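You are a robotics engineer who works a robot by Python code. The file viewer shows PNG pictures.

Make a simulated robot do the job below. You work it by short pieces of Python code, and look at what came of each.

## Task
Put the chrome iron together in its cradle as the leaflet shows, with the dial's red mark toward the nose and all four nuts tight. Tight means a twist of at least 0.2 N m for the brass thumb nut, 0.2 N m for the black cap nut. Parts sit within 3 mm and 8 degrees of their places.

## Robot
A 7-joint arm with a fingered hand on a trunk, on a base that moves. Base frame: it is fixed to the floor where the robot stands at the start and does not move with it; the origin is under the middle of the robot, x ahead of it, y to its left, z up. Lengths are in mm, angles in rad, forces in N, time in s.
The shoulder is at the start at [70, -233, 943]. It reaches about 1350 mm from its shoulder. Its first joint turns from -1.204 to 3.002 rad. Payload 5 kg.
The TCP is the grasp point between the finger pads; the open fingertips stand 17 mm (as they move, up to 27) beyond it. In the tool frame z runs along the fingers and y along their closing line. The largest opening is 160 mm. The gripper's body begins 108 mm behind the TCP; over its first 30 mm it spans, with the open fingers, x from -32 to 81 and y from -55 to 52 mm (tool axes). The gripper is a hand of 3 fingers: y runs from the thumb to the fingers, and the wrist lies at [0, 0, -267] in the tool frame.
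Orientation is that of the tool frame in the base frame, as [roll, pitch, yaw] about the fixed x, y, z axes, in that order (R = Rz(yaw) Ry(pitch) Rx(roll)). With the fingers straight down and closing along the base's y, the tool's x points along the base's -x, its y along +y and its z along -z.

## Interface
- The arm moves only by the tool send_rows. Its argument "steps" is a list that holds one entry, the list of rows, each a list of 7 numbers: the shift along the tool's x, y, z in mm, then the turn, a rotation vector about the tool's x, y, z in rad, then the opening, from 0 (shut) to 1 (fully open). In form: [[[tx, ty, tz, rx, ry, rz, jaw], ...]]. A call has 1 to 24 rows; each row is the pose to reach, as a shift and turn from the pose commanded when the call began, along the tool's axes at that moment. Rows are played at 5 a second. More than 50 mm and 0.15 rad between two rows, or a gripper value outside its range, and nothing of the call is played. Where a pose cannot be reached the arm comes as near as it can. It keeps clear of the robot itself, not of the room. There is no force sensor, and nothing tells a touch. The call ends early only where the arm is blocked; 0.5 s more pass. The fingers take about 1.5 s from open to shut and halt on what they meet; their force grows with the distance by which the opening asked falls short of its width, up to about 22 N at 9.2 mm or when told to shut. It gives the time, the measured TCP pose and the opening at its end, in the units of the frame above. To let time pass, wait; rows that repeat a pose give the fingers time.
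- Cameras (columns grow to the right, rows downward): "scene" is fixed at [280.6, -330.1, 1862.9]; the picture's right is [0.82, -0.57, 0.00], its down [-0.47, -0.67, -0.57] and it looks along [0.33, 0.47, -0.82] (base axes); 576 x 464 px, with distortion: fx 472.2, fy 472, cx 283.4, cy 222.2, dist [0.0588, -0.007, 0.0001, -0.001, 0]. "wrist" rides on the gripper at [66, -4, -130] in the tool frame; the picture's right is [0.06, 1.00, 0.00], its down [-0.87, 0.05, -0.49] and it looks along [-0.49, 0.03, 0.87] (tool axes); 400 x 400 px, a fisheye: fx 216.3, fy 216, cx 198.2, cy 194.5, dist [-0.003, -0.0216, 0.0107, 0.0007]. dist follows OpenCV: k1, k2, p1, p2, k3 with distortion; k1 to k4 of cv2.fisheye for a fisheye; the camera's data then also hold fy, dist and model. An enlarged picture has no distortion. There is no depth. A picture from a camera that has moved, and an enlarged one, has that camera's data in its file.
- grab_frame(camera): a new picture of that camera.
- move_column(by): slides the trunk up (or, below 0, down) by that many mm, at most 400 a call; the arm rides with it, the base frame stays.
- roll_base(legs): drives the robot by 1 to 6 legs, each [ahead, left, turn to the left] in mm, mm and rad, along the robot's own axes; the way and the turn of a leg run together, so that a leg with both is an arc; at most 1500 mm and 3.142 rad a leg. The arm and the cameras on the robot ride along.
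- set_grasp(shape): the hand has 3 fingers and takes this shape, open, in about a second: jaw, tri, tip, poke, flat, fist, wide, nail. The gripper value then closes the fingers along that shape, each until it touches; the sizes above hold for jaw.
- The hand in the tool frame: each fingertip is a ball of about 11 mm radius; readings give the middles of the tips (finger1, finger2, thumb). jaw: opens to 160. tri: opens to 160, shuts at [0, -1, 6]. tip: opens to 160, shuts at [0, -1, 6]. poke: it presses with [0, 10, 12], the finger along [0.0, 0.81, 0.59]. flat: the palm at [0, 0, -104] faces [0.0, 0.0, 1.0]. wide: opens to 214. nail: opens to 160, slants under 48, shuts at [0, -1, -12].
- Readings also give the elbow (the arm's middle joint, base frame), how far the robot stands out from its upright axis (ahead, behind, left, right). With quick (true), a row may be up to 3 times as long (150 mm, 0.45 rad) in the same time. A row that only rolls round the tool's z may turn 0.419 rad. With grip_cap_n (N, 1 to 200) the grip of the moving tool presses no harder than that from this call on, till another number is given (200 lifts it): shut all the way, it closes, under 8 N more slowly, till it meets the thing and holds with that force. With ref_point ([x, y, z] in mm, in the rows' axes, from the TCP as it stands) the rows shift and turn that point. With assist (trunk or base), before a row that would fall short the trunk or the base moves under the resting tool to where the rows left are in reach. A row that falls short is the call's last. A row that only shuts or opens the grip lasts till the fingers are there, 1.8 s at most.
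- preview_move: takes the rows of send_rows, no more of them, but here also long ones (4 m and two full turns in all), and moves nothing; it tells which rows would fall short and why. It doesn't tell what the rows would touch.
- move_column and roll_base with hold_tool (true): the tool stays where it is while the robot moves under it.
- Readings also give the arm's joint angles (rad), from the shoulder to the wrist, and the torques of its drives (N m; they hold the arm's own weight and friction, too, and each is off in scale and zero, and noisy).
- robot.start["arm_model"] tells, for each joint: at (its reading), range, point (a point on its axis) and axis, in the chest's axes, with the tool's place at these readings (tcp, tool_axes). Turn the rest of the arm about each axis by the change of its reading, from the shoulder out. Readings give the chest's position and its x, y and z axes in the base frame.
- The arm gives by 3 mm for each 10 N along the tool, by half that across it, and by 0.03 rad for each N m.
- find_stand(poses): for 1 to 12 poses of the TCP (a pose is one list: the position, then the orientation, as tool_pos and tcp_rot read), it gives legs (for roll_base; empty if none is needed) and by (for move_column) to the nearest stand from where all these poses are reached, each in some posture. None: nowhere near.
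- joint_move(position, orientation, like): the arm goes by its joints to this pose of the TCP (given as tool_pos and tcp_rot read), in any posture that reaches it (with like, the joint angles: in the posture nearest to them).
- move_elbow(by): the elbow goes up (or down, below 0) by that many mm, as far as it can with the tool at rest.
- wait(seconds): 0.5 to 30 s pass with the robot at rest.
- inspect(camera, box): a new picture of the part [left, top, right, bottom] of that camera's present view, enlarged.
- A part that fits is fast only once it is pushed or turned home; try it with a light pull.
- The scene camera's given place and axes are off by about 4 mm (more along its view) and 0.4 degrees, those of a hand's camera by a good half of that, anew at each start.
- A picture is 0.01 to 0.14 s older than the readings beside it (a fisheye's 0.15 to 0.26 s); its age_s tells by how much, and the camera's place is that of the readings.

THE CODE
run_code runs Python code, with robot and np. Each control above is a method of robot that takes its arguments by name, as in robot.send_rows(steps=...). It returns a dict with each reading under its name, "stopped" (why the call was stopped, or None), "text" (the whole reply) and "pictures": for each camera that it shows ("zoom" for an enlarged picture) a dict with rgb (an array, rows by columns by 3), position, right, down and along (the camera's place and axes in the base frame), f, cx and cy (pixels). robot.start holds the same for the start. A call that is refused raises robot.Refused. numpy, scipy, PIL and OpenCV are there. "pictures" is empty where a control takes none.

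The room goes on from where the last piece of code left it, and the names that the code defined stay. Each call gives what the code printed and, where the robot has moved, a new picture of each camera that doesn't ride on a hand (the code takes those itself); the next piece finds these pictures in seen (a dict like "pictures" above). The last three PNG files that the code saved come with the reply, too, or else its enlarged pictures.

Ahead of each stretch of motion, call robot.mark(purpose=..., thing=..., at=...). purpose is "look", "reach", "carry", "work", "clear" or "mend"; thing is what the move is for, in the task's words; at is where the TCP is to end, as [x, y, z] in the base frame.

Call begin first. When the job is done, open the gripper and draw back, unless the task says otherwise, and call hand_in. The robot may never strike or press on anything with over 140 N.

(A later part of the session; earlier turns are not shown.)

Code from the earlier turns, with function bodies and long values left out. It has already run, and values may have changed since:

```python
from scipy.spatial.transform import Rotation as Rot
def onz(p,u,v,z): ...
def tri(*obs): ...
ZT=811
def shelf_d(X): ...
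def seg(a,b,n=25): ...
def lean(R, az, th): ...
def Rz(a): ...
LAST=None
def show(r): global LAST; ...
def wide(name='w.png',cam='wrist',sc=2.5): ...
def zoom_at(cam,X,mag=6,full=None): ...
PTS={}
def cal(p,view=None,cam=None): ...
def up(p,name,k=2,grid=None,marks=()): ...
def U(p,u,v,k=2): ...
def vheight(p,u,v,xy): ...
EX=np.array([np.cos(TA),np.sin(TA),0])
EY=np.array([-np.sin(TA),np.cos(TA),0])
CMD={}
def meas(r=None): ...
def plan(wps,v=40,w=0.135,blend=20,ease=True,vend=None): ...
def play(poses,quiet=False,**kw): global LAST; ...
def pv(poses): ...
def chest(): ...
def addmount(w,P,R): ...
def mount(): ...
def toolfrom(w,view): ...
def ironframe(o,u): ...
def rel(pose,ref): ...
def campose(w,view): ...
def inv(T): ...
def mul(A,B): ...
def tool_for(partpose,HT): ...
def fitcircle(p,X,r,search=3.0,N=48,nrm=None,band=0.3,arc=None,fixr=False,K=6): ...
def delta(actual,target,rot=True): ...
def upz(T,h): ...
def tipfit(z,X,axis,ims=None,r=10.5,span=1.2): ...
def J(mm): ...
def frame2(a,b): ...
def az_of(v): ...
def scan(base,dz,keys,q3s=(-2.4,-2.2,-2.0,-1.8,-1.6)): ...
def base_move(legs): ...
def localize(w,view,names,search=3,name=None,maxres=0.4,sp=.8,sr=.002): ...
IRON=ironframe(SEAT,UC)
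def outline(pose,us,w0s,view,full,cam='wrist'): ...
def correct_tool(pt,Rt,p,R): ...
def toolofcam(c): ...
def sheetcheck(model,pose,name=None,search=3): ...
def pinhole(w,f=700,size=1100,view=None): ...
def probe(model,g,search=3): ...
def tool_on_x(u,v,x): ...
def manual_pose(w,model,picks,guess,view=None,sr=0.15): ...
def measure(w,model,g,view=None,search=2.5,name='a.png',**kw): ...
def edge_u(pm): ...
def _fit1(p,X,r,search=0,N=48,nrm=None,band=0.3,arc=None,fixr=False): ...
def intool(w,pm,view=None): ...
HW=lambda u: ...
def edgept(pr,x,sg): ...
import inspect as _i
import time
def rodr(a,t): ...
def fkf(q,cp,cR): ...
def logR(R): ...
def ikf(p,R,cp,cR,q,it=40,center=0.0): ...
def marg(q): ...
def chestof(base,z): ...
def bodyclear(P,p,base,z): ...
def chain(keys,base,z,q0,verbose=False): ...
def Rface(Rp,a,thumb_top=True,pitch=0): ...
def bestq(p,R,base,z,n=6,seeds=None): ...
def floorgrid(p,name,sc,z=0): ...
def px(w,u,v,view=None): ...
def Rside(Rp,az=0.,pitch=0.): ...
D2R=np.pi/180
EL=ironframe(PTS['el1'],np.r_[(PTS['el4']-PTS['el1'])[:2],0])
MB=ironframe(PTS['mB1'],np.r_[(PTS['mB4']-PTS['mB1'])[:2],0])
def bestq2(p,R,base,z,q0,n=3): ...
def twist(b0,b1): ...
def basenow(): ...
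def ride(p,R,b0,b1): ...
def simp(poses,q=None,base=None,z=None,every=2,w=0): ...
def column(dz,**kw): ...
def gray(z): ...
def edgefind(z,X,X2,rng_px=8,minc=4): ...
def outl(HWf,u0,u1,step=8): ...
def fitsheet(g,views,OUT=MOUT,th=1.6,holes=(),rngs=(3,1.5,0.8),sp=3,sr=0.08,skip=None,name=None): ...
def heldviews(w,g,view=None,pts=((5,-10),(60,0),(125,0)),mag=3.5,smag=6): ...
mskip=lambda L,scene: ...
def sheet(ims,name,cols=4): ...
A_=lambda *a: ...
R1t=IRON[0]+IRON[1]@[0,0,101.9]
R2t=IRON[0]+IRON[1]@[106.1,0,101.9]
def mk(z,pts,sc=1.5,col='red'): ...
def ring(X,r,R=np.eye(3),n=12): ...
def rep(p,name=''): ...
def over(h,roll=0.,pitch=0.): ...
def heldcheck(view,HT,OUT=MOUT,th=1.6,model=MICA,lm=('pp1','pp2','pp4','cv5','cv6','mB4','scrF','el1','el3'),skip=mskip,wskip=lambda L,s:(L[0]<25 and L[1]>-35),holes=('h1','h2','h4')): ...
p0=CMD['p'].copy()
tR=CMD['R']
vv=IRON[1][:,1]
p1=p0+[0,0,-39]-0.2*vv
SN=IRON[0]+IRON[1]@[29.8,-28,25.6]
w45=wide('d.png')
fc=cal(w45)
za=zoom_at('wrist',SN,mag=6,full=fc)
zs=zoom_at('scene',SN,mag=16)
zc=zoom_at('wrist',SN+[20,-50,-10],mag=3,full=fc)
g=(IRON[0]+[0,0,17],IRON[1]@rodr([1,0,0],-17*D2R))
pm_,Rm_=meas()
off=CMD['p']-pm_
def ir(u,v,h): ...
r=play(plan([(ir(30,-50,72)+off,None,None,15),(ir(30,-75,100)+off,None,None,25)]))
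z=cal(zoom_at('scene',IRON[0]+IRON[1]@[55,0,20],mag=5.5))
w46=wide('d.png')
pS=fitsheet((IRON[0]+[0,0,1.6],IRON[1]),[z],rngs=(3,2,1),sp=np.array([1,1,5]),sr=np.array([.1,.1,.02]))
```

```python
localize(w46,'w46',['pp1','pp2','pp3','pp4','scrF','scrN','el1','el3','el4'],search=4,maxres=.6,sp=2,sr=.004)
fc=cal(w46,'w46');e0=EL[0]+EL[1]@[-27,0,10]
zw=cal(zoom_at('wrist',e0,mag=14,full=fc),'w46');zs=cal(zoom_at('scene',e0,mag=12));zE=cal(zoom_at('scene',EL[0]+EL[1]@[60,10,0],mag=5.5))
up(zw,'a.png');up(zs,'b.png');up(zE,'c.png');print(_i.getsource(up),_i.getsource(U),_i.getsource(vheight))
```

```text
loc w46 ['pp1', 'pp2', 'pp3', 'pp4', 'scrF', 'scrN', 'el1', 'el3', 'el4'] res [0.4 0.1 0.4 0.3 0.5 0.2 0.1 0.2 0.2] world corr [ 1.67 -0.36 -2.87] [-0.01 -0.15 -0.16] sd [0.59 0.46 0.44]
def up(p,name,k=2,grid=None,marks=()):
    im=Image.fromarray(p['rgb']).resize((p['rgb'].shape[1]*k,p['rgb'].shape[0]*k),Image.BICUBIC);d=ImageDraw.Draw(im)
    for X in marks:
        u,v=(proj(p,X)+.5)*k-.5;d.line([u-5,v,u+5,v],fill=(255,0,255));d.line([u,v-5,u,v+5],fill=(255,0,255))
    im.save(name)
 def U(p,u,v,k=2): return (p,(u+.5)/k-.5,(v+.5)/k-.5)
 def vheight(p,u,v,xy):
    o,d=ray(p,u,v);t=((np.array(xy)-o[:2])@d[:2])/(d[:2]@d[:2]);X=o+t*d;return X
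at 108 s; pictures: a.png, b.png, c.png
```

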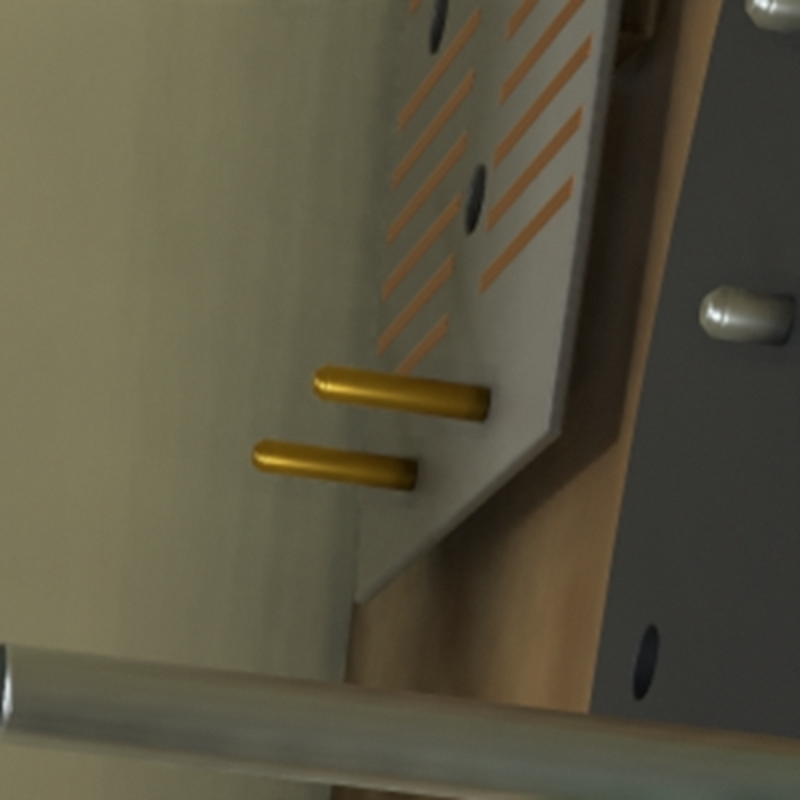

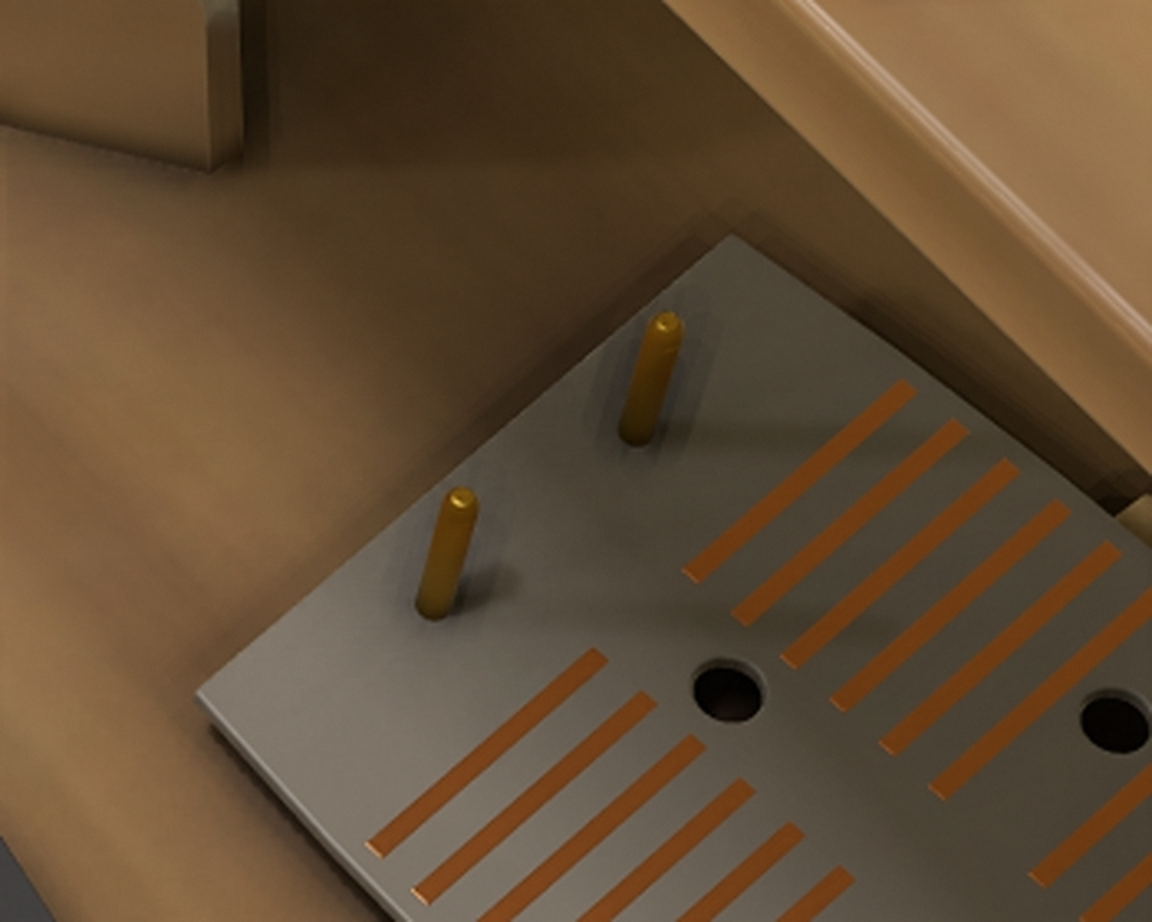

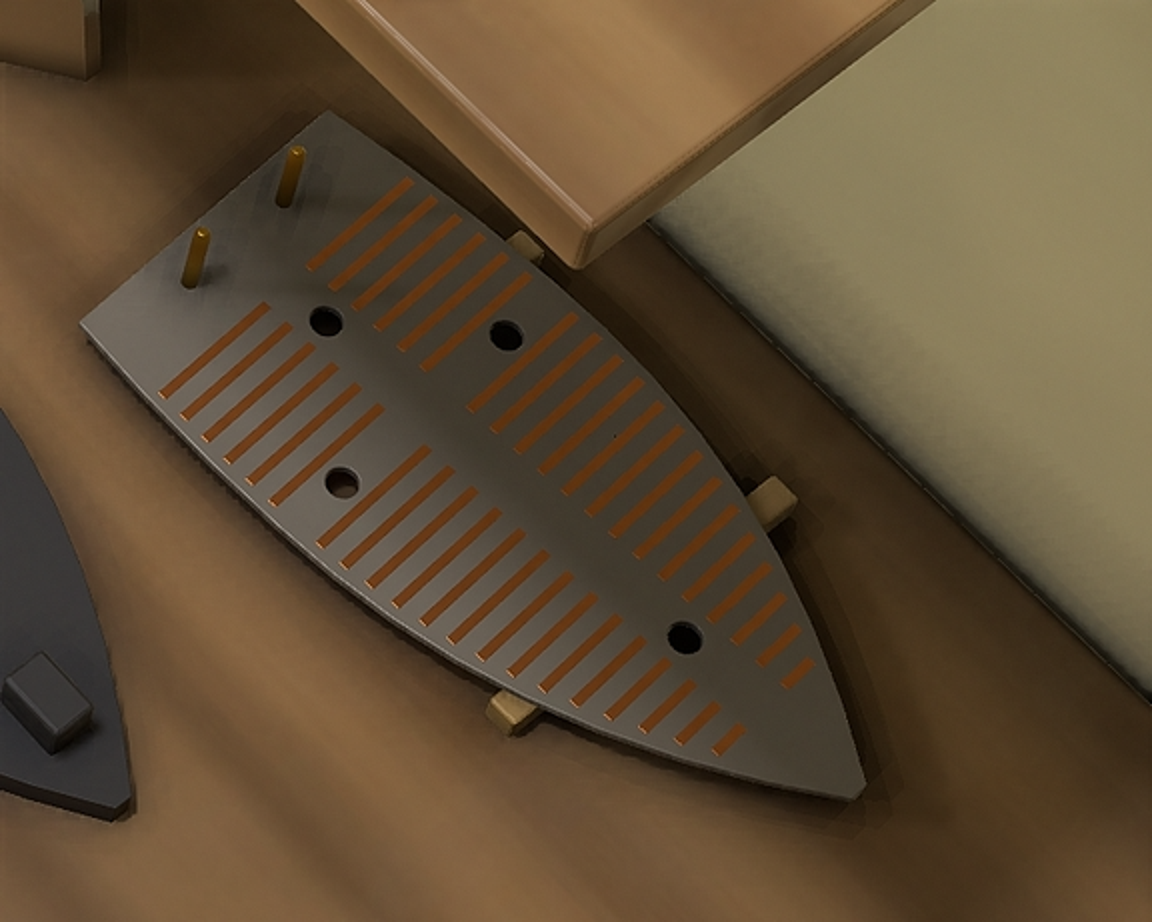

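```python
def inE(X): return (EL[1].T@(X-EL[0])).round(1)
for nm,a,b in [('near pin top',(462,495),(318,383)),('far pin top',(666,320),(255,456)),('near base',(434,605),(486,404)),('far base',(637,432),(414,475)),('near heel corner',(196,692),(551,431)),('far heel corner',(731,234),(357,601))]:
    X,e=tri(U(zs,*a),U(zw,*b));print(nm,X.round(1),inE(X),e)
print('thick',inE(vheight(*U(zw,560,433),tri(U(zs,196,692),U(zw,551,431))[0][:2])))
for nm,a,z in [('nose',(851,798),810),('nose2',(866,783),810),('stick F near',(497,719),807.6),('stick F far',(787,488),807.6),('stick R far',(533,240),807.6),('wall',(652,222),ZT),('wall',(1150,706),ZT),('cover nose base',(92,72),ZT)]:
    X=onz(*U(zE,*a),z);print(nm,X.round(1),inE(X))
EHW=[]
for u in [-34,-25,-15,-5,5,25,35,45,55,65,75,85,110,120,130,140,150]:
    o=[]
    for sg in (1,-1):
        e=edgefind(zE,EL[0]+EL[1]@[u,sg*HW(u),0],EL[0]+EL[1]@[u+1,sg*HW(u+1),0],8,minc=2)
        o.append(np.nan if e is None else sg*inE(onz(zE,*e[0],EL[0][2]))[1])
    EHW.append([u,*o,HW(u)])
print(np.round(EHW,1).T);print(EL)
zC=cal(zoom_at('scene',[790,130,820],mag=8));up(zC,'a.png')
zw2=cal(zoom_at('wrist',[785,130,820],mag=8,full=fc),'w46');up(zw2,'b.png')
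```

```text
near pin top [772.9  37.8 832.9] [-28.  -15.5  22.8] [0.11, 0.11]
far pin top [804.4  41.7 833.2] [-28.1  16.2  23.1] [0.05, 0.05]
near base [772.8  37.5 810.1] [-27.7 -15.7   0. ] [0.03, 0.03]
far base [804.6  41.4 810.1] [-27.7  16.3  -0. ] [0.06, 0.06]
near heel corner [745.6  44.  809.2] [-37.6 -41.9  -0.9] [0.05, 0.05]
far heel corner [829.4  54.4 809.8] [-37.6  42.5  -0.3] [0.1, 0.1]
thick [-37.6 -41.9  -2.1]
nose [ 808.4 -141.3  810. ] [154.1  -2.5  -0.1]
nose2 [ 813.5 -140.7  810. ] [154.    2.7  -0.1]
stick F near [759.  -83.4 807.6] [ 90.5 -44.4  -2.5]
stick F far [850.3 -78.5 807.6] [96.9 46.9 -2.5]
stick R far [846.5   1.6 807.6] [16.9 53.  -2.5]
wall [877.   -8.1 799.6] [ 30.3  82.1 -10.5]
wall [ 883.2 -161.3  799.6] [183.1  69.3 -10.5]
cover nose base [795.3  98.3 799.6] [-85.3  14.2 -10.5]
[[-34.  -25.  -15.   -5.    5.   25.   35.   45.   55.   65.   75.   85.  110.  120.  130.  140.  150. ]
 [ 42.9  44.   45.   45.7  46.4  46.8  46.7  46.3  45.2  43.6  41.7  38.9  29.5  24.5  18.9  12.6   5.6]
 [ 42.9  44.   45.2  45.8  46.5  47.   46.9  46.6  45.6  44.1  42.1  39.2  29.8  24.8  19.2  13.    5.9]
 [ 45.1  45.1  45.2  45.8  46.4  46.8  46.7  46.3  45.3  43.8  41.7  38.9  29.5  24.4  19.2  12.6   6.1]]
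(array([791.8 ,  11.88, 810.1 ]), array([[ 0.12,  0.99,  0.  ],
       [-0.99,  0.12,  0.  ],
       [ 0.  , -0.  ,  1.  ]]))
at 108 s; pictures: a.png, b.png
```

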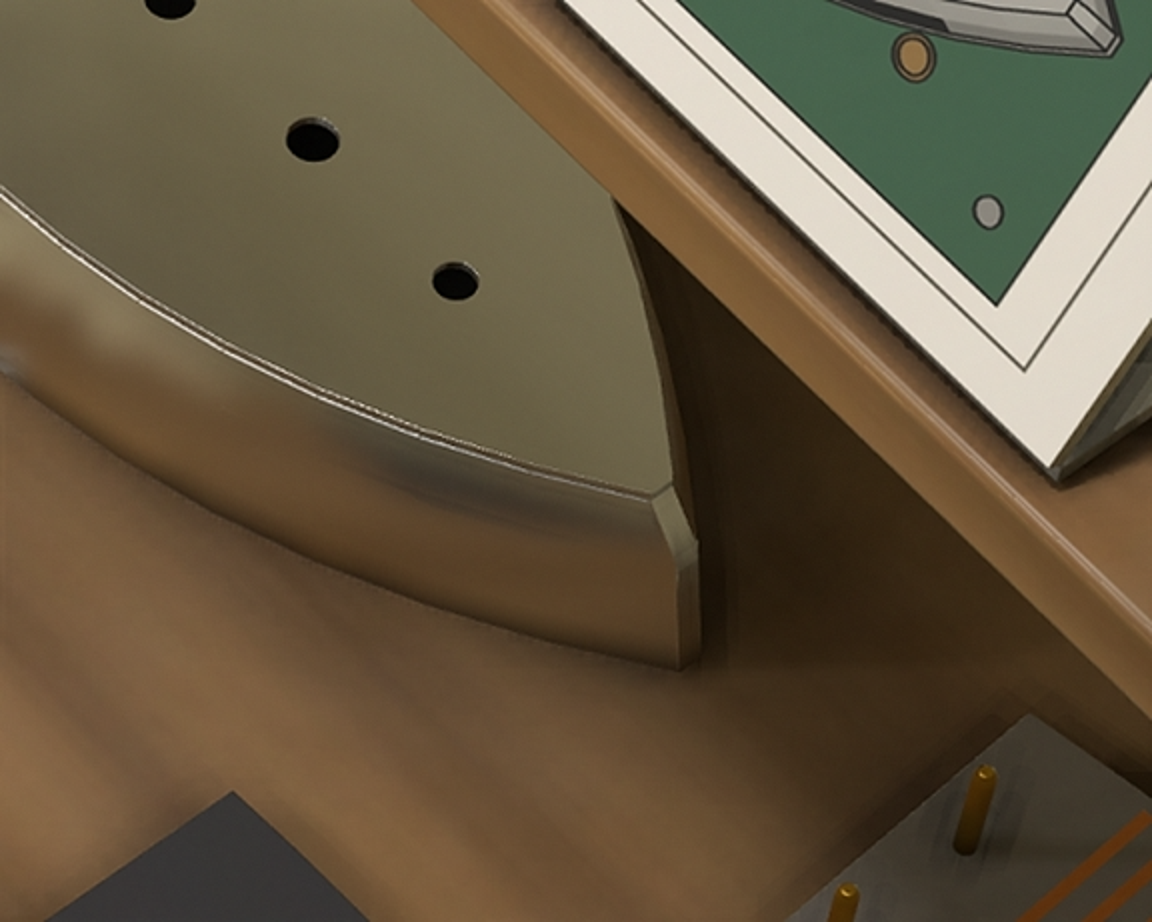

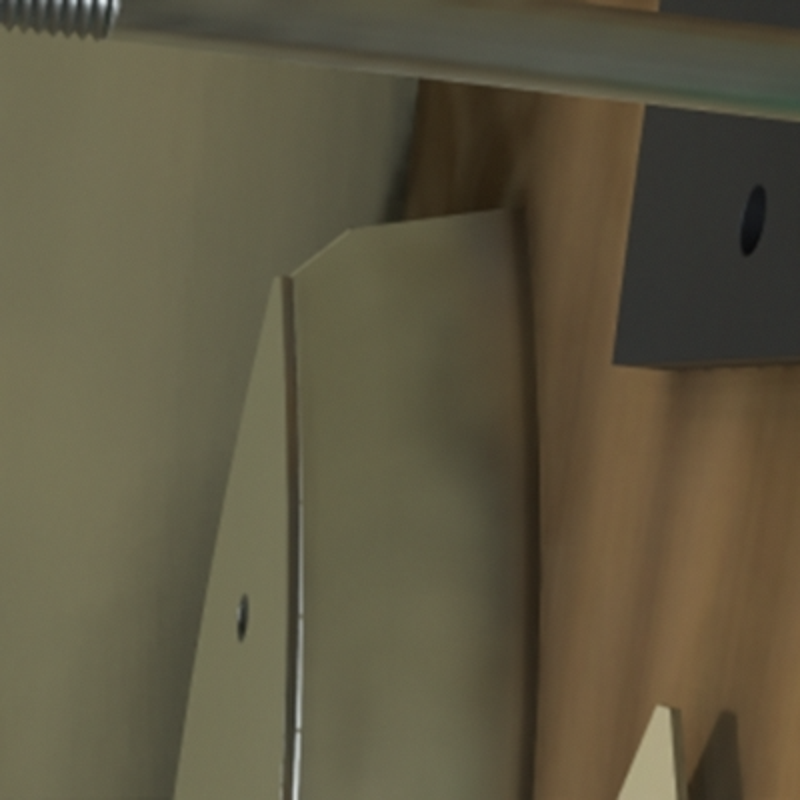

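```python
def wall_d(X): return (np.array([877,-8,0])-np.atleast_2d(X))@EX
def rods_d(X):
    X=np.atleast_2d(X);return np.min([np.sqrt(np.hypot(*(X[:,:2]-t[:2]).T)**2+np.maximum(X[:,2]-t[2],0)**2) for t in (R1t,R2t)],0)-3
def table_d(X):
    X=np.atleast_2d(X);a=(X-[449,195,0])@EX;b=(X-[587,565.8,0])@EY
    return np.sqrt(np.maximum(-a,0)**2+np.maximum(b,0)**2+np.maximum(X[:,2]-ZT,0)**2)
def armballs(q,cp,cR,jaw=0.3):
    p,R,P,A=fkf(q,cp,cR);o=jaw*80+11;pip=53+jaw*20
    X=[seg(P[2],P[3],8),seg(P[3],P[4],14),P[4:5],seg(P[4],P[5],3),P[5:6],seg(P[5],p-150*R[:,2],4)]
    r=[np.full(8,62),np.linspace(58,47,14),[45],np.full(3,37),[39],np.full(4,36)]
    H=np.array([[66,-4,-130],[40,0,-135],[15,35,-120],[-15,35,-120],[0,-35,-120],[0,-pip,-65],[15,pip,-65],[-15,pip,-65]]);X.append(p+H@R.T);r.append([20,15,20,20,22,16,14,14])
    return np.vstack(X),np.concatenate(r)
def clr(q,cp,cR,jaw=0.3):
    X,r=armballs(q,cp,cR,jaw);return dict(shelf=int((shelf_d(X)-r).min()),wall=int((wall_d(X)-r).min()),rods=int((rods_d(X)-r).min()),table=int((table_d(X)-r).min()))
def simp(poses,q=None,base=None,z=None,every=2):
    q=np.array(LAST['joint angles']) if q is None else q
    cp,cR=chest() if base is None else chestof(base,z)
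    if base is None and z is not None: cp=np.r_[cp[:2],z]
    worst={}
    for i,(p,R,j) in enumerate(poses):
        q,e=ikf(p,R,cp,cR,q,it=25);c=clr(q,cp,cR,j or 0);c['m']=int(100*marg(q).min()) if e<1 else -99
        for k in c: worst[k]=min(worst.get(k,999),c[k])
        if every and (i%every==0 or i==len(poses)-1): print(i,p.round(),q,c,fkf(q,cp,cR)[2][3].round())
    print('worst',worst);return q
def planfrom(p,R,j,wps,**kw):
    s=dict(CMD);CMD.update(p=np.array(p,float),R=R,jaw=j)
    try: return plan(wps,**kw)
    finally: CMD.update(s)
def pinpose(E,th,h=15.):
    """thumb on the far pin, finger 2 on the near pin, wrist leaning to the heel"""
    u,v,n=E[1].T;z=np.sin(th)*u-np.cos(th)*n;y=-v;R=np.stack([np.cross(y,z),y,z],1)
    T_,F_=np.array([0,-28.5,5.]),np.array([-15,27.4,6.]);d=(F_-T_)/np.linalg.norm(F_-T_)
    a=np.cross(d,[0,1,0]);R=R@rodr(a/np.linalg.norm(a),np.arcsin(np.linalg.norm(a)))
    c=E[0]+E[1]@[-27.9,0.3+0.75,h];return c-R@(T_+F_)/2,R
GP,RP=pinpose(EL,45*D2R);print(GP,RP,RP@[-15,55.9,1])
p0,R0=meas()
for z in (680,760,840):
    print('chest',z)
    q=simp([(p0,R0,.1)],z=z,every=0) if False else None
    q=np.array(LAST['joint angles']);cp,cR=chest()
    for zz in np.linspace(cp[2],z,6): q,e=ikf(p0,R0,np.r_[cp[:2],zz],cR,q)
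    ps=planfrom(p0,R0,J(18),[([470,230,985],None),([690,130,905],RP,J(55)),(GP+[0,15,35],None),(GP,None),(GP+[0,30,35],None),(GP+[0,90,35],None)])
    q=simp(ps,q,z=z,every=5)
```

```text
[791.06  38.56 834.2 ] [[ 0.34 -0.94  0.07]
 [-0.65 -0.29 -0.71]
 [ 0.68  0.2  -0.71]] [-57.44  -7.15  -0.  ]
chest 680
0 [455. 185. 934.] [ 2.03  0.76 -1.64  1.64 -0.22  0.45 -1.29] {'shelf': 275, 'wall': 451, 'rods': 125, 'table': 95, 'm': 86} [-253.  445.  866.]
5 [526. 205. 965.] [ 2.29  0.54 -1.78  1.53 -0.52  0.47 -1.42] {'shelf': 166, 'wall': 352, 'rods': 71, 'table': 128, 'm': 67} [-157.  478. 1001.]
10 [613. 165. 933.] [ 2.49  0.1  -2.08  1.23 -0.8   0.53 -1.7 ] {'shelf': 94, 'wall': 218, 'rods': 16, 'table': 137, 'm': 35} [  66.  559. 1114.]
15 [707. 117. 899.] [ 2.44 -0.45 -2.52  0.72 -0.98  0.71 -1.99] {'shelf': -19, 'wall': 93, 'rods': 108, 'table': 117, 'm': -18} [ 339.  638. 1039.]
20 [791.  71. 866.] [ 2.18 -0.56 -2.87  0.28 -0.36  1.18 -1.45] {'shelf': 7, 'wall': -16, 'rods': 187, 'table': 66, 'm': -99} [397. 590. 920.]
22 [791. 129. 869.] [ 2.34 -0.56 -2.84  0.52 -0.74  0.97 -1.75] {'shelf': 0, 'wall': 60, 'rods': 129, 'table': 115, 'm': -99} [387. 632. 982.]
worst {'shelf': -38, 'wall': -38, 'rods': 16, 'table': 39, 'm': -99}
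chest 760
0 [455. 185. 934.] [ 1.95  0.79 -1.68  1.71 -0.17  0.4  -1.35] {'shelf': 275, 'wall': 451, 'rods': 125, 'table': 95, 'm': 79} [-265.  439.  910.]
5 [526. 205. 965.] [ 2.21  0.58 -1.79  1.64 -0.48  0.36 -1.45] {'shelf': 166, 'wall': 352, 'rods': 71, 'table': 128, 'm': 75} [-174.  458. 1044.]
10 [613. 165. 933.] [ 2.41  0.15 -2.04  1.36 -0.8   0.38 -1.68] {'shelf': 94, 'wall': 218, 'rods': 16, 'table': 137, 'm': 40} [  46.  523. 1165.]
15 [707. 117. 899.] [ 2.4  -0.38 -2.38  0.89 -1.02  0.49 -1.95] {'shelf': -39, 'wall': 93, 'rods': 108, 'table': 117, 'm': -11} [ 314.  609. 1118.]
20 [791.  71. 866.] [ 2.16 -0.56 -2.87  0.41 -0.77  0.9  -1.8 ] {'shelf': 11, 'wall': 55, 'rods': 133, 'table': 102, 'm': -99} [399. 584. 990.]
22 [791. 129. 869.] [ 2.3  -0.56 -2.6   0.63 -0.93  0.7  -1.87] {'shelf': 1, 'wall': 22, 'rods': 170, 'table': 96, 'm': -99} [ 395.  629. 1048.]
worst {'shelf': -39, 'wall': 22, 'rods': 16, 'table': 67, 'm': -99}
chest 840
0 [455. 185. 934.] [ 1.87  0.81 -1.71  1.76 -0.11  0.35 -1.43] {'shelf': 275, 'wall': 451, 'rods': 125, 'table': 95, 'm': 75} [-273.  433.  954.]
5 [526. 205. 965.] [ 2.13  0.61 -1.81  1.72 -0.44  0.27 -1.49] {'shelf': 166, 'wall': 352, 'rods': 71, 'table': 128, 'm': 75} [-184.  440. 1085.]
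10 [613. 165. 933.] [ 2.33  0.18 -2.02  1.46 -0.79  0.24 -1.66] {'shelf': 94, 'wall': 218, 'rods': 16, 'table': 137, 'm': 44} [  35.  490. 1212.]
15 [707. 117. 899.] [ 2.33 -0.33 -2.3   1.   -1.03  0.33 -1.9 ] {'shelf': -47, 'wall': 93, 'rods': 108, 'table': 117, 'm': -7} [ 301.  576. 1179.]
20 [791.  71. 866.] [ 2.11 -0.56 -2.63  0.48 -0.96  0.62 -1.96] {'shelf': -2, 'wall': 30, 'rods': 156, 'table': 92, 'm': -99} [ 407.  581. 1051.]
22 [791. 129. 869.] [ 2.24 -0.53 -2.42  0.74 -1.02  0.46 -1.9 ] {'shelf': -14, 'wall': 8, 'rods': 184, 'table': 87, 'm': -26} [ 390.  604. 1110.]
worst {'shelf': -47, 'wall': 8, 'rods': 16, 'table': 72, 'm': -99}
at 108 s; pictures: none, as the robot has not moved
```

```python
def nullsweep(p,R,cp,cR,q0,n=14,step=0.16):
    q,e=ikf(p,R,cp,cR,q0,it=40,center=0.2)
    if e>1: return []
    out=[q]
    for sg in (1,-1):
        qq=q.copy();prev=None
        for k in range(n//2):
            pp,RR,P,A=fkf(qq,cp,cR);Jm=np.vstack([np.cross(A,pp-P).T,300*A.T]);nv=np.linalg.svd(Jm)[2][-1]
            nv=nv*sg*np.sign(nv[2]) if prev is None else nv*np.sign(nv@prev);prev=nv
            qq,e=ikf(p,R,cp,cR,qq+nv*step*2,it=8)
            if e>1 or marg(qq).min()<-0.15: break
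            out.append(qq)
    return out
def score(q,cp,cR,jaw=.3):
    c=clr(q,cp,cR,jaw);return min(100*marg(q).min(),c['shelf'],c['wall']+5,c['rods'],c['table']+15)
def bestkey(p,R,base,z,q0=np.array([2.0,0.4,-1.7,1.7,-0.4,0.3,-1.2]),jaw=.3):
    cp,cR=chestof(base,z);S=[(score(q,cp,cR,jaw),i,q) for i,q in enumerate(nullsweep(np.array(p,float),R,cp,cR,q0))]
    if not S: return -99,None
    s,i,q=max(S);return s,q
KE={'pin0':(GP,RP),'pin1':(GP+[0,90,35],RP),'face':(np.array([762,55,828.]),Rside(EL[1],0,38*D2R)),'place':(ir(40,-25,55),Rside(IRON[1],0,9*D2R)),'over':(ir(40,-25,115),Rside(IRON[1],0,9*D2R)),
    'Bflip':(np.array([685,245,820.]),lean(Rside(MB[1],0,84*D2R),np.pi/2,25*D2R))}
t0=time.time()
for base in [(150,750,-0.7),(150,750,-1.0),(190,880,-0.7),(190,880,-1.0),(215,1000,-0.7),(215,1000,-0.95)]:
    for z in (650,760,870):
        print(base,z,{k:int(bestkey(p,R,base,z)[0]) for k,(p,R) in KE.items()})
print(time.time()-t0)
```

```text
(150, 750, -0.7) 650 {'pin0': 4, 'pin1': -14, 'face': 22, 'place': 20, 'over': 28, 'Bflip': 6}
(150, 750, -0.7) 760 {'pin0': -18, 'pin1': -39, 'face': 22, 'place': 9, 'over': 15, 'Bflip': 3}
(150, 750, -0.7) 870 {'pin0': -42, 'pin1': -48, 'face': 22, 'place': 3, 'over': 6, 'Bflip': -6}
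(150, 750, -1.0) 650 {'pin0': -3, 'pin1': -10, 'face': 22, 'place': 32, 'over': 39, 'Bflip': 9}
(150, 750, -1.0) 760 {'pin0': -7, 'pin1': -34, 'face': 22, 'place': 23, 'over': 28, 'Bflip': 5}
(150, 750, -1.0) 870 {'pin0': -31, 'pin1': -49, 'face': 22, 'place': 18, 'over': 20, 'Bflip': -5}
(190, 880, -0.7) 650 {'pin0': 3, 'pin1': -18, 'face': 22, 'place': 34, 'over': 48, 'Bflip': -3}
(190, 880, -0.7) 760 {'pin0': -21, 'pin1': -49, 'face': 22, 'place': 30, 'over': 36, 'Bflip': -7}
(190, 880, -0.7) 870 {'pin0': -34, 'pin1': -48, 'face': 22, 'place': 25, 'over': 27, 'Bflip': -17}
(190, 880, -1.0) 650 {'pin0': 7, 'pin1': -2, 'face': 22, 'place': 34, 'over': 59, 'Bflip': 8}
(190, 880, -1.0) 760 {'pin0': -6, 'pin1': -15, 'face': 22, 'place': 34, 'over': 48, 'Bflip': -2}
(190, 880, -1.0) 870 {'pin0': -31, 'pin1': -36, 'face': 22, 'place': 34, 'over': 42, 'Bflip': -8}
(215, 1000, -0.7) 650 {'pin0': 1, 'pin1': -18, 'face': 22, 'place': 34, 'over': 70, 'Bflip': -10}
(215, 1000, -0.7) 760 {'pin0': -16, 'pin1': -43, 'face': 22, 'place': 34, 'over': 60, 'Bflip': -14}
(215, 1000, -0.7) 870 {'pin0': -33, 'pin1': -48, 'face': 22, 'place': 34, 'over': 52, 'Bflip': -24}
(215, 1000, -0.95) 650 {'pin0': 8, 'pin1': -8, 'face': 22, 'place': 34, 'over': 80, 'Bflip': -3}
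(215, 1000, -0.95) 760 {'pin0': -2, 'pin1': -20, 'face': 22, 'place': 34, 'over': 70, 'Bflip': -9}
(215, 1000, -0.95) 870 {'pin0': -27, 'pin1': -41, 'face': 22, 'place': 34, 'over': 64, 'Bflip': -14}
2.6909101009368896
at 108 s; pictures: none, as the robot has not moved
```

```python
CV=ironframe([*PTS['cv3'][:2],ZT],np.r_[(PTS['cv6']-PTS['cv3'])[:2],0]);COVER_ON=[True]
def cover_d(X):
    L=(np.atleast_2d(X)-CV[0])@CV[1];hw=np.interp(L[:,0],[-45,20,80,130,168],[48,53,47,27,4]);du=np.maximum(np.maximum(-45-L[:,0],L[:,0]-168),0)
    a=np.sqrt(du**2+np.maximum(abs(L[:,1])-hw,0)**2+np.maximum(L[:,2]-27,0)**2)
    b=np.sqrt(du**2+np.maximum(abs(L[:,1])-np.maximum(hw-9,0),0)**2+np.maximum(L[:,2]-38.1,0)**2);return np.minimum(a,b)
def clr(q,cp,cR,jaw=0.3):
    X,r=armballs(q,cp,cR,jaw);d=dict(shelf=int((shelf_d(X)-r).min()),wall=int((wall_d(X)-r).min()),rods=int((rods_d(X)-r).min()),table=int((table_d(X)-r).min()))
    if COVER_ON[0]: d['cover']=int((cover_d(X)-r).min())
    return d
def score(q,cp,cR,jaw=.3):
    c=clr(q,cp,cR,jaw);return min(100*marg(q).min()+8,c['shelf'],c['wall']+10,c['rods'],c['table']+15,c.get('cover',99)+20)
res=[];t0=time.time()
for th in (50,58,65):
    G_,R_=pinpose(EL,th*D2R)
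    for base in [(150,750,-0.7),(150,750,-0.9),(190,880,-0.8),(190,880,-1.0),(215,1000,-0.85),(215,1000,-1.05),(100,600,-0.6)]:
        for z in (620,680,760):
            s0_,q0_=bestkey(G_,R_,base,z);s1_,q1_=bestkey(G_+[0,90,35],R_,base,z)
            res.append((int(min(s0_,s1_)),th,base,z,q0_,q1_))
res.sort(key=lambda r:-r[0])
for r_ in res[:12]:
    cp,cR=chestof(r_[2],r_[3]);print(r_[:4],r_[4],clr(r_[4],cp,cR),r_[5],clr(r_[5],cp,cR)['shelf'],fkf(r_[5],cp,cR)[2][3].round())
print(time.time()-t0)
```

```text
(19, 58, (215, 1000, -0.85), 620) [ 2.31  0.09 -2.25  0.97 -1.32 -0.07 -2.07] {'shelf': 45, 'wall': 14, 'rods': 160, 'table': 39, 'cover': 29} [ 2.45  0.03 -2.31  1.12 -1.35  0.05 -1.94] 23 [ 341.  516. 1037.]
(19, 65, (215, 1000, -0.85), 620) [ 2.31  0.12 -2.23  1.08 -1.31 -0.23 -2.  ] {'shelf': 71, 'wall': 14, 'rods': 157, 'table': 31, 'cover': 16} [ 2.45  0.05 -2.3   1.21 -1.35 -0.1  -1.86] 53 [ 335.  513. 1039.]
(19, 65, (215, 1000, -0.85), 680) [ 2.28  0.14 -2.24  1.16 -1.3  -0.29 -1.91] {'shelf': 59, 'wall': 14, 'rods': 156, 'table': 31, 'cover': 16} [ 2.42  0.06 -2.31  1.3  -1.34 -0.15 -1.76] 42 [ 338.  496. 1085.]
(19, 65, (215, 1000, -0.85), 760) [ 2.21  0.16 -2.24  1.25 -1.3  -0.37 -1.82] {'shelf': 41, 'wall': 14, 'rods': 159, 'table': 31, 'cover': 16} [ 2.35  0.07 -2.31  1.39 -1.33 -0.23 -1.66] 20 [ 349.  473. 1140.]
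(19, 65, (215, 1000, -1.05), 620) [ 2.23 -0.1  -2.09  0.86 -1.28 -0.23 -2.12] {'shelf': 71, 'wall': 14, 'rods': 166, 'table': 31, 'cover': 16} [ 2.38 -0.14 -2.16  1.02 -1.32 -0.1  -1.95] 53 [ 339.  539. 1007.]
(19, 65, (215, 1000, -1.05), 680) [ 2.2  -0.07 -2.09  0.96 -1.27 -0.29 -2.03] {'shelf': 66, 'wall': 14, 'rods': 162, 'table': 31, 'cover': 16} [ 2.35 -0.13 -2.16  1.13 -1.31 -0.15 -1.86] 48 [ 337.  521. 1055.]
(19, 65, (215, 1000, -1.05), 760) [ 2.13 -0.05 -2.09  1.06 -1.27 -0.38 -1.95] {'shelf': 51, 'wall': 14, 'rods': 161, 'table': 31, 'cover': 16} [ 2.29 -0.11 -2.17  1.22 -1.31 -0.24 -1.76] 31 [ 342.  496. 1109.]
(18, 58, (215, 1000, -1.05), 680) [ 2.2  -0.11 -2.12  0.86 -1.28 -0.12 -2.1 ] {'shelf': 41, 'wall': 14, 'rods': 167, 'table': 39, 'cover': 29} [ 2.35 -0.14 -2.17  1.04 -1.31  0.   -1.93] 18 [ 343.  525. 1054.]
(17, 58, (190, 880, -0.8), 620) [ 2.45  0.04 -2.33  1.2  -1.36  0.04 -1.84] {'shelf': 47, 'wall': 14, 'rods': 147, 'table': 39, 'cover': 29} [ 2.57 -0.04 -2.36  1.28 -1.38  0.16 -1.75] 29 [ 333.  468. 1076.]
(17, 65, (190, 880, -0.8), 680) [ 2.41  0.05 -2.34  1.36 -1.36 -0.15 -1.67] {'shelf': 50, 'wall': 14, 'rods': 152, 'table': 31, 'cover': 16} [ 2.53 -0.04 -2.36  1.44 -1.38 -0.01 -1.57] 35 [ 344.  457. 1125.]
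(16, 58, (215, 1000, -0.85), 680) [ 2.28  0.13 -2.24  1.08 -1.3  -0.13 -1.98] {'shelf': 39, 'wall': 14, 'rods': 160, 'table': 39, 'cover': 29} [ 2.41  0.06 -2.3   1.22 -1.33 -0.01 -1.84] 16 [ 338.  496. 1085.]
(16, 58, (215, 1000, -1.05), 620) [ 2.23 -0.15 -2.13  0.72 -1.29 -0.04 -2.2 ] {'shelf': 47, 'wall': 14, 'rods': 171, 'table': 39, 'cover': 29} [ 2.38 -0.17 -2.18  0.92 -1.33  0.07 -2.03] 25 [ 351.  546. 1003.]
4.323740720748901
at 108 s; pictures: none, as the robot has not moved
```

```python
GP,RP=pinpose(EL,62*D2R,15.)
def simbase(p,R,q,b0,z0,b1,z1,n=8):
    for s in np.linspace(0,1,n+1)[1:]:
        q,e=ikf(p,R,*chestof(np.array(b0)*(1-s)+np.array(b1)*s,z0*(1-s)+z1*s),q)
    return q
def elbow_to(p,R,q,cp,cR,dz):
    z0=fkf(q,cp,cR)[2][3][2];best=q
    for k in range(60):
        pp,RR,P,A=fkf(q,cp,cR);Jm=np.vstack([np.cross(A,pp-P).T,300*A.T]);nv=np.linalg.svd(Jm)[2][-1]
        g=(fkf(q+1e-3*nv,cp,cR)[2][3][2]-P[3][2])/1e-3;d=z0+dz-P[3][2]
        if abs(d)<2 or abs(g)<5: break
        q,e=ikf(p,R,cp,cR,q+nv*np.clip(d/g,-.08,.08))
    return q
p0,R0=meas();qn=np.array(LAST['joint angles'])
wps=[([470,235,985],None),([640,215,955],Rot.from_rotvec(logR(RP@R0.T)*0.7).as_matrix()@R0,J(45)),(GP+[-15,35,45],RP,J(52)),(GP+[0,8,22],None,None,20),(GP,None,None,10),(GP+[2,15,36],None),(GP+[9,80,36],Rz(-3*D2R)@RP)]
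for b1,z1 in (((217,1041,-0.85),640),((200,980,-0.8),640),((200,980,-0.65),640)):
    print(b1,z1);q=simbase(p0,R0,qn,basenow(),1009,b1,z1);print(q,fkf(q,*chestof(b1,z1))[2][3].round())
    ps=planfrom(p0,R0,J(18),wps);q=simp(ps,q,b1,z1,every=5)
```

```text
(217, 1041, -0.85) 640
[ 2.24  1.34 -1.66  1.79 -0.57  0.43 -1.38] [-230.  381.  742.]
0 [455. 186. 933.] [ 2.26  1.33 -1.64  1.81 -0.59  0.42 -1.35] {'shelf': 275, 'wall': 451, 'rods': 125, 'table': 94, 'cover': 345, 'm': 70} [-227.  381.  748.]
5 [527. 228. 975.] [ 2.45  1.06 -1.68  1.75 -0.97  0.27 -1.48] {'shelf': 163, 'wall': 352, 'rods': 76, 'table': 134, 'cover': 299, 'm': 49} [-138.  374.  872.]
10 [617. 218. 959.] [ 2.55  0.66 -1.88  1.59 -1.29  0.06 -1.7 ] {'shelf': 84, 'wall': 215, 'rods': 44, 'table': 151, 'cover': 200, 'm': 18} [  26.  425. 1021.]
15 [736. 117. 902.] [ 2.42  0.26 -2.13  1.22 -1.34 -0.12 -1.96] {'shelf': -27, 'wall': 71, 'rods': 125, 'table': 114, 'cover': 76, 'm': 12} [ 250.  475. 1041.]
20 [791.  44. 842.] [ 2.27  0.12 -2.24  0.97 -1.27 -0.18 -2.08] {'shelf': 50, 'wall': 13, 'rods': 172, 'table': 42, 'cover': 30, 'm': 19} [349. 477. 986.]
24 [800. 121. 870.] [ 2.32  0.06 -2.21  1.01 -1.41 -0.16 -1.98] {'shelf': 25, 'wall': -2, 'rods': 193, 'table': 70, 'cover': 39, 'm': 5} [ 366.  515. 1010.]
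worst {'shelf': -27, 'wall': -2, 'rods': 42, 'table': 42, 'cover': 29, 'm': 5}
(200, 980, -0.8) 640
[ 2.27  1.4  -1.61  1.93 -0.63  0.33 -1.31] [-242.  315.  724.]
0 [455. 186. 933.] [ 2.29  1.39 -1.6   1.94 -0.65  0.32 -1.28] {'shelf': 275, 'wall': 451, 'rods': 125, 'table': 94, 'cover': 345, 'm': 56} [-238.  313.  731.]
5 [527. 228. 975.] [ 2.46  1.09 -1.61  1.87 -1.05  0.2  -1.38] {'shelf': 163, 'wall': 352, 'rods': 76, 'table': 134, 'cover': 299, 'm': 41} [-137.  301.  867.]
10 [617. 218. 959.] [ 2.56  0.67 -1.81  1.68 -1.39  0.03 -1.6 ] {'shelf': 84, 'wall': 215, 'rods': 44, 'table': 151, 'cover': 200, 'm': 7} [  32.  357. 1022.]
15 [736. 117. 902.] [ 2.43  0.29 -2.06  1.31 -1.46 -0.17 -1.87] {'shelf': -30, 'wall': 71, 'rods': 125, 'table': 114, 'cover': 76, 'm': 1} [ 245.  414. 1045.]
20 [791.  44. 842.] [ 2.3   0.16 -2.18  1.09 -1.39 -0.24 -1.99] {'shelf': 45, 'wall': 13, 'rods': 147, 'table': 42, 'cover': 30, 'm': 7} [336. 416. 998.]
24 [800. 121. 870.] [ 2.34  0.08 -2.14  1.1  -1.52 -0.2  -1.9 ] {'shelf': 22, 'wall': -2, 'rods': 193, 'table': 70, 'cover': 39, 'm': -5} [ 359.  459. 1019.]
worst {'shelf': -30, 'wall': -2, 'rods': 42, 'table': 42, 'cover': 29, 'm': -5}
(200, 980, -0.65) 640
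[ 2.33  1.56 -1.53  1.97 -0.82  0.32 -1.35] [-204.  289.  670.]
0 [455. 186. 933.] [ 2.34  1.55 -1.51  1.98 -0.83  0.31 -1.32] {'shelf': 275, 'wall': 451, 'rods': 125, 'table': 94, 'cover': 345, 'm': 53} [-198.  285.  678.]
5 [527. 228. 975.] [ 2.47  1.23 -1.5   1.9  -1.25  0.16 -1.4 ] {'shelf': 163, 'wall': 352, 'rods': 76, 'table': 134, 'cover': 299, 'm': 22} [-89. 259. 819.]
10 [617. 218. 959.] [ 2.53  0.82 -1.69  1.72 -1.6  -0.06 -1.6 ] {'shelf': 84, 'wall': 215, 'rods': 44, 'table': 151, 'cover': 200, 'm': -12} [ 71. 302. 974.]
15 [736. 117. 902.] [ 2.4   0.49 -1.94  1.38 -1.64 -0.32 -1.86] {'shelf': -40, 'wall': 71, 'rods': 125, 'table': 114, 'cover': 76, 'm': -17} [ 257.  352. 1008.]
20 [791.  44. 842.] [ 2.27  0.39 -2.04  1.18 -1.55 -0.43 -1.99] {'shelf': 34, 'wall': 13, 'rods': 110, 'table': 42, 'cover': 30, 'm': -8} [335. 356. 973.]
24 [800. 121. 870.] [ 2.31  0.3  -2.02  1.19 -1.69 -0.37 -1.86] {'shelf': 9, 'wall': -2, 'rods': 167, 'table': 70, 'cover': 39, 'm': -21} [364. 397. 997.]
worst {'shelf': -40, 'wall': -2, 'rods': 42, 'table': 42, 'cover': 29, 'm': -21}
at 108 s; pictures: none, as the robot has not moved
```

```python
CT=(onz(*U(zC,652,497),837.7)+onz(*U(zC,672,484),837.7))/2;print('cover tip',CT,onz(*U(zC,652,497),837.7))
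def blend(Ra,Rb,s): return Rot.from_rotvec(logR(Rb@Ra.T)*s).as_matrix()@Ra
GP,RP=pinpose(EL,63*D2R,15.)
RW2=blend(R0,pinpose(EL,82*D2R)[1],0.6);RW3=pinpose(EL,72*D2R)[1]
wA_=[([475,215,990],blend(R0,RW2,.2)),([650,200,965],RW2,J(45))]
wB_=[([735,125,885],blend(RW2,RW3,.8),J(52)),(GP+[-6,22,30],RP,J(52),25)]
wC_=[(GP,None,None,10),(GP+[1,12,34],None),(GP+[4,80,34],Rz(3*D2R)@RP)]
for h1,z1 in ((-0.95,660),(-0.88,660),(-0.95,620)):
    b1=(217,1041,h1);print(b1,z1);q=simbase(p0,R0,qn,basenow(),1009,b1,1009);print(fkf(q,*chestof(b1,1009))[2][3].round())
    q=simp(planfrom(p0,R0,J(18),wA_),q,b1,1009,every=0)
    q=simbase(np.array(wA_[-1][0],float),RW2,q,b1,1009,b1,z1);print(q,fkf(q,*chestof(b1,z1))[2][3].round())
    q=simp(planfrom(wA_[-1][0],RW2,J(45),wB_),q,b1,z1,every=2)
    q=simp(planfrom(wB_[-1][0],RP,J(36),wC_),q,b1,z1,every=4)
```

```text
cover tip [793.52 109.75 837.7 ] [791.41 109.71 837.7 ]
(217, 1041, -0.95) 660
[-279.  406. 1025.]
worst {'shelf': 72, 'wall': 182, 'rods': 30, 'table': 97, 'cover': 178, 'm': 41}
[ 2.38  0.56 -1.73  1.62 -1.25 -0.26 -1.68] [  49.  414. 1016.]
0 [660. 192. 956.] [ 2.38  0.53 -1.76  1.59 -1.27 -0.28 -1.7 ] {'shelf': 62, 'wall': 168, 'rods': 47, 'table': 140, 'cover': 162, 'm': 19} [  69.  417. 1021.]
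2 [697. 158. 920.] [ 2.35  0.37 -1.87  1.48 -1.33 -0.37 -1.78] {'shelf': 40, 'wall': 117, 'rods': 75, 'table': 115, 'cover': 100, 'm': 13} [ 153.  435. 1032.]
4 [735. 125. 886.] [ 2.31  0.22 -1.98  1.32 -1.37 -0.44 -1.87] {'shelf': 25, 'wall': 71, 'rods': 121, 'table': 87, 'cover': 49, 'm': 9} [ 240.  456. 1024.]
6 [763.  90. 873.] [ 2.25  0.13 -2.01  1.12 -1.35 -0.37 -2.02] {'shelf': 24, 'wall': 40, 'rods': 150, 'table': 72, 'cover': 34, 'm': 11} [ 293.  465. 1004.]
8 [785.  63. 864.] [ 2.21  0.05 -2.03  0.92 -1.34 -0.31 -2.14] {'shelf': 25, 'wall': 18, 'rods': 169, 'table': 63, 'cover': 33, 'm': 12} [338. 476. 983.]
worst {'shelf': 14, 'wall': 18, 'rods': 47, 'table': 63, 'cover': 31, 'm': 9}
0 [785.  61. 860.] [ 2.2   0.05 -2.03  0.92 -1.33 -0.31 -2.14] {'shelf': 29, 'wall': 20, 'rods': 171, 'table': 60, 'cover': 31, 'm': 13} [339. 475. 980.]
4 [791.  46. 847.] [ 2.18  0.05 -2.05  0.88 -1.31 -0.31 -2.16] {'shelf': 42, 'wall': 15, 'rods': 166, 'table': 46, 'cover': 32, 'm': 16} [347. 471. 969.]
7 [795. 121. 868.] [ 2.25  0.07 -1.99  1.06 -1.38 -0.32 -2.07] {'shelf': 20, 'wall': 11, 'rods': 186, 'table': 68, 'cover': 31, 'm': 8} [ 322.  483. 1003.]
worst {'shelf': 20, 'wall': 11, 'rods': 161, 'table': 38, 'cover': 24, 'm': 8}
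(217, 1041, -0.88) 660
[-280.  408. 1017.]
worst {'shelf': 72, 'wall': 182, 'rods': 30, 'table': 97, 'cover': 178, 'm': 35}
[ 2.37  0.64 -1.69  1.65 -1.33 -0.3  -1.69] [ 59. 389. 997.]
0 [660. 192. 956.] [ 2.36  0.6  -1.72  1.63 -1.34 -0.32 -1.71] {'shelf': 62, 'wall': 168, 'rods': 47, 'table': 140, 'cover': 162, 'm': 12} [  78.  393. 1002.]
2 [697. 158. 920.] [ 2.34  0.46 -1.83  1.51 -1.4  -0.42 -1.78] {'shelf': 38, 'wall': 117, 'rods': 75, 'table': 115, 'cover': 100, 'm': 6} [ 157.  409. 1015.]
4 [735. 125. 886.] [ 2.29  0.31 -1.94  1.36 -1.44 -0.5  -1.87] {'shelf': 20, 'wall': 71, 'rods': 121, 'table': 87, 'cover': 49, 'm': 2} [ 241.  429. 1011.]
6 [763.  90. 873.] [ 2.24  0.23 -1.96  1.16 -1.41 -0.44 -2.01] {'shelf': 20, 'wall': 40, 'rods': 150, 'table': 72, 'cover': 34, 'm': 5} [291. 439. 995.]
8 [785.  63. 864.] [ 2.2   0.16 -1.98  0.98 -1.39 -0.39 -2.14] {'shelf': 20, 'wall': 18, 'rods': 168, 'table': 63, 'cover': 33, 'm': 7} [334. 450. 979.]
worst {'shelf': 10, 'wall': 18, 'rods': 47, 'table': 63, 'cover': 31, 'm': 2}
0 [785.  61. 860.] [ 2.2   0.16 -1.99  0.98 -1.39 -0.39 -2.14] {'shelf': 24, 'wall': 20, 'rods': 165, 'table': 60, 'cover': 31, 'm': 7} [334. 449. 977.]
4 [791.  46. 847.] [ 2.17  0.15 -2.    0.95 -1.36 -0.39 -2.16] {'shelf': 37, 'wall': 15, 'rods': 152, 'table': 46, 'cover': 32, 'm': 10} [341. 445. 966.]
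7 [795. 121. 868.] [ 2.23  0.17 -1.95  1.11 -1.44 -0.39 -2.06] {'shelf': 15, 'wall': 11, 'rods': 186, 'table': 68, 'cover': 31, 'm': 2} [321. 456. 995.]
worst {'shelf': 15, 'wall': 11, 'rods': 148, 'table': 38, 'cover': 24, 'm': 2}
(217, 1041, -0.95) 620
[-279.  406. 1025.]
worst {'shelf': 72, 'wall': 182, 'rods': 30, 'table': 97, 'cover': 178, 'm': 41}
[ 2.41  0.54 -1.72  1.55 -1.27 -0.22 -1.73] [ 56. 426. 991.]
0 [660. 192. 956.] [ 2.41  0.5  -1.75  1.52 -1.28 -0.24 -1.75] {'shelf': 62, 'wall': 168, 'rods': 47, 'table': 140, 'cover': 162, 'm': 18} [ 75. 430. 996.]
2 [697. 158. 920.] [ 2.38  0.35 -1.86  1.41 -1.33 -0.33 -1.83] {'shelf': 42, 'wall': 117, 'rods': 75, 'table': 115, 'cover': 100, 'm': 13} [ 156.  449. 1005.]
4 [735. 125. 886.] [ 2.34  0.2  -1.97  1.26 -1.37 -0.4  -1.93] {'shelf': 28, 'wall': 71, 'rods': 121, 'table': 87, 'cover': 49, 'm': 9} [241. 469. 997.]
6 [763.  90. 873.] [ 2.28  0.11 -2.01  1.05 -1.35 -0.33 -2.07] {'shelf': 27, 'wall': 40, 'rods': 150, 'table': 72, 'cover': 34, 'm': 11} [297. 479. 976.]
8 [785.  63. 864.] [ 2.23  0.02 -2.04  0.84 -1.34 -0.27 -2.21] {'shelf': 28, 'wall': 18, 'rods': 169, 'table': 63, 'cover': 33, 'm': 12} [347. 492. 953.]
worst {'shelf': 18, 'wall': 18, 'rods': 47, 'table': 63, 'cover': 31, 'm': 9}
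0 [785.  61. 860.] [ 2.23  0.03 -2.04  0.84 -1.33 -0.27 -2.21] {'shelf': 32, 'wall': 20, 'rods': 171, 'table': 60, 'cover': 31, 'm': 13} [348. 491. 951.]
4 [791.  46. 847.] [ 2.2   0.02 -2.05  0.8  -1.31 -0.27 -2.22] {'shelf': 46, 'wall': 15, 'rods': 169, 'table': 46, 'cover': 32, 'm': 15} [356. 487. 939.]
7 [795. 121. 868.] [ 2.28  0.05 -1.99  0.99 -1.38 -0.28 -2.13] {'shelf': 23, 'wall': 11, 'rods': 186, 'table': 68, 'cover': 31, 'm': 8} [327. 498. 975.]
worst {'shelf': 23, 'wall': 11, 'rods': 165, 'table': 38, 'cover': 24, 'm': 8}
at 108 s; pictures: none, as the robot has not moved
```

```python
robot.mark(purpose='reach',thing='heating element',at=GP.round().tolist())
r=show(robot.roll_base(legs=[[0,0,-0.97-basenow()[2]]],hold_tool=True))
e=meas()[0]-CMD['p'];print(e);CMD['p']=meas()[0].copy()
r=play(plan(wA_,v=45))
r=column(640-LAST['chest position'][2],hold_tool=True);print(meas()[0]-CMD['p'])
ps=plan(wB_,v=32);simp(ps,every=3);x=pv(ps)
```

```text
t 111.2 pos [449.1, 171.7, 919.4] rot [-1.708, -0.031, -1.629] open 18.7 stopped None
  q [ 1.67  1.32 -1.79  1.94 -0.03  0.29 -1.67] elbow [-282.9, 406.9, 1026.8] base [215.5, 1038.5, -0.977] chest z 1016.7 shelf: 584.0 505.0 294.0
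[-9.51  1.85  1.46]
t 113.7 pos [650.2, 196.8, 964.7] rot [-2.442, -0.949, -1.749] open 45.5 stopped None
  q [ 2.04  0.62 -1.86  1.97 -1.07 -0.73 -1.5 ] elbow [58.3, 325.2, 1222.0] base [215.4, 1038.6, -0.979] chest z 1015.9 shelf: 183.0 147.0 123.0
  err [ 0.2 -3.2 -0.3] [ 0.08 -0.04 -0.74]
t 119.7 pos [650.3, 196.7, 964.9] rot [-2.445, -0.953, -1.75] open 45.5 stopped None
  q [ 2.37  0.52 -1.68  1.57 -1.28 -0.26 -1.7 ] elbow [58.0, 420.6, 1001.7] base [215.5, 1038.6, -0.979] chest z 641.3 shelf: 197.0 147.0 124.0
[ 0.3 -3.3 -0.1]
0 [659. 192. 956.] [ 2.37  0.49 -1.7   1.55 -1.29 -0.27 -1.73] {'shelf': 62, 'wall': 168, 'rods': 47, 'table': 140, 'cover': 162, 'm': 17} [  73.  419. 1003.]
3 [715. 142. 904.] [ 2.33  0.26 -1.87  1.36 -1.36 -0.4  -1.86] {'shelf': 16, 'wall': 94, 'rods': 96, 'table': 102, 'cover': 74, 'm': 10} [ 196.  448. 1011.]
6 [763.  90. 873.] [ 2.26  0.09 -1.97  1.06 -1.36 -0.37 -2.06] {'shelf': 25, 'wall': 41, 'rods': 150, 'table': 73, 'cover': 35, 'm': 10} [294. 470. 984.]
8 [785.  63. 864.] [ 2.21  0.01 -1.99  0.85 -1.35 -0.31 -2.19] {'shelf': 25, 'wall': 18, 'rods': 169, 'table': 63, 'cover': 33, 'm': 12} [343. 484. 962.]
worst {'shelf': 16, 'wall': 18, 'rods': 47, 'table': 63, 'cover': 31, 'm': 8}
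preview: every row is in reach
fingertips at the last pose, as now bent (base frame): [[757.0, 38.0, 882.0], [748.0, 51.0, 856.0], [817.0, 60.0, 854.0]]
at 120 s; pictures: scene
```

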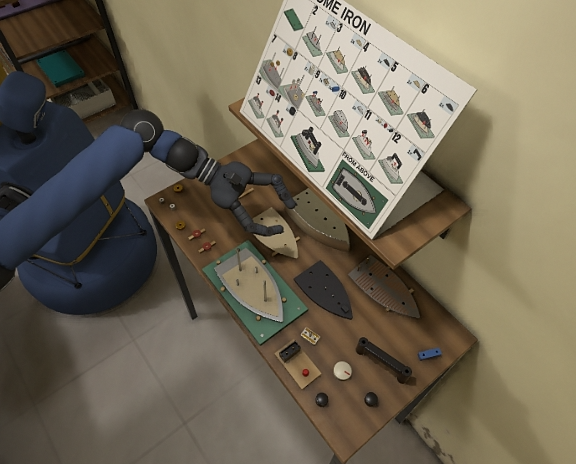

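```python
r=play(ps+[ps[-1]]*2);print(r['fingertips'],clr(np.array(r['joint angles']),*chest()))
w47=wide('a.png');addmount(w47,*meas())
localize(w47,'w47',['el1','el2','el3','el4','pp1','pp2','pp4','cv6'],search=5,maxres=.5,sp=2.5,sr=.004,name='b.png')
pt,Rt=toolofcam(campose(w47,'w47'));print(pt,meas()[0],np.degrees(logR(Rt@RP.T)))
```

```text
t 122.1 pos [782.4, 56.7, 860.6] rot [2.651, -1.033, -0.926] open 51.4 stopped None
  q [ 2.26 -0.02 -2.15  0.87 -1.29 -0.18 -2.13] elbow [347.0, 506.6, 981.9] base [215.5, 1038.6, -0.977] chest z 640.0 shelf: 85.0 85.0 141.0
  err [-2.31 -6.72 -3.57] [-0.02  0.15 -0.84]
[[15.5, 36.1, 5.7], [-14.8, 35.7, 6.7], [-0.6, -38.1, 5.2]] {'shelf': 37, 'wall': 20, 'rods': 168, 'table': 60, 'cover': 31}
loc w47 ['el1', 'el2', 'el3', 'el4', 'pp2'] res [0.7 0.3 0.6 0.4 0.1] world corr [ 0.46 -0.79 -1.3 ] [0.   0.2  0.12] sd [0.53 0.35 0.17]
[780.9   56.47 859.97] [782.4  56.7 860.6] [-0.12  0.34 -0.8 ]
at 122 s; pictures: scene, a.png, b.png
```

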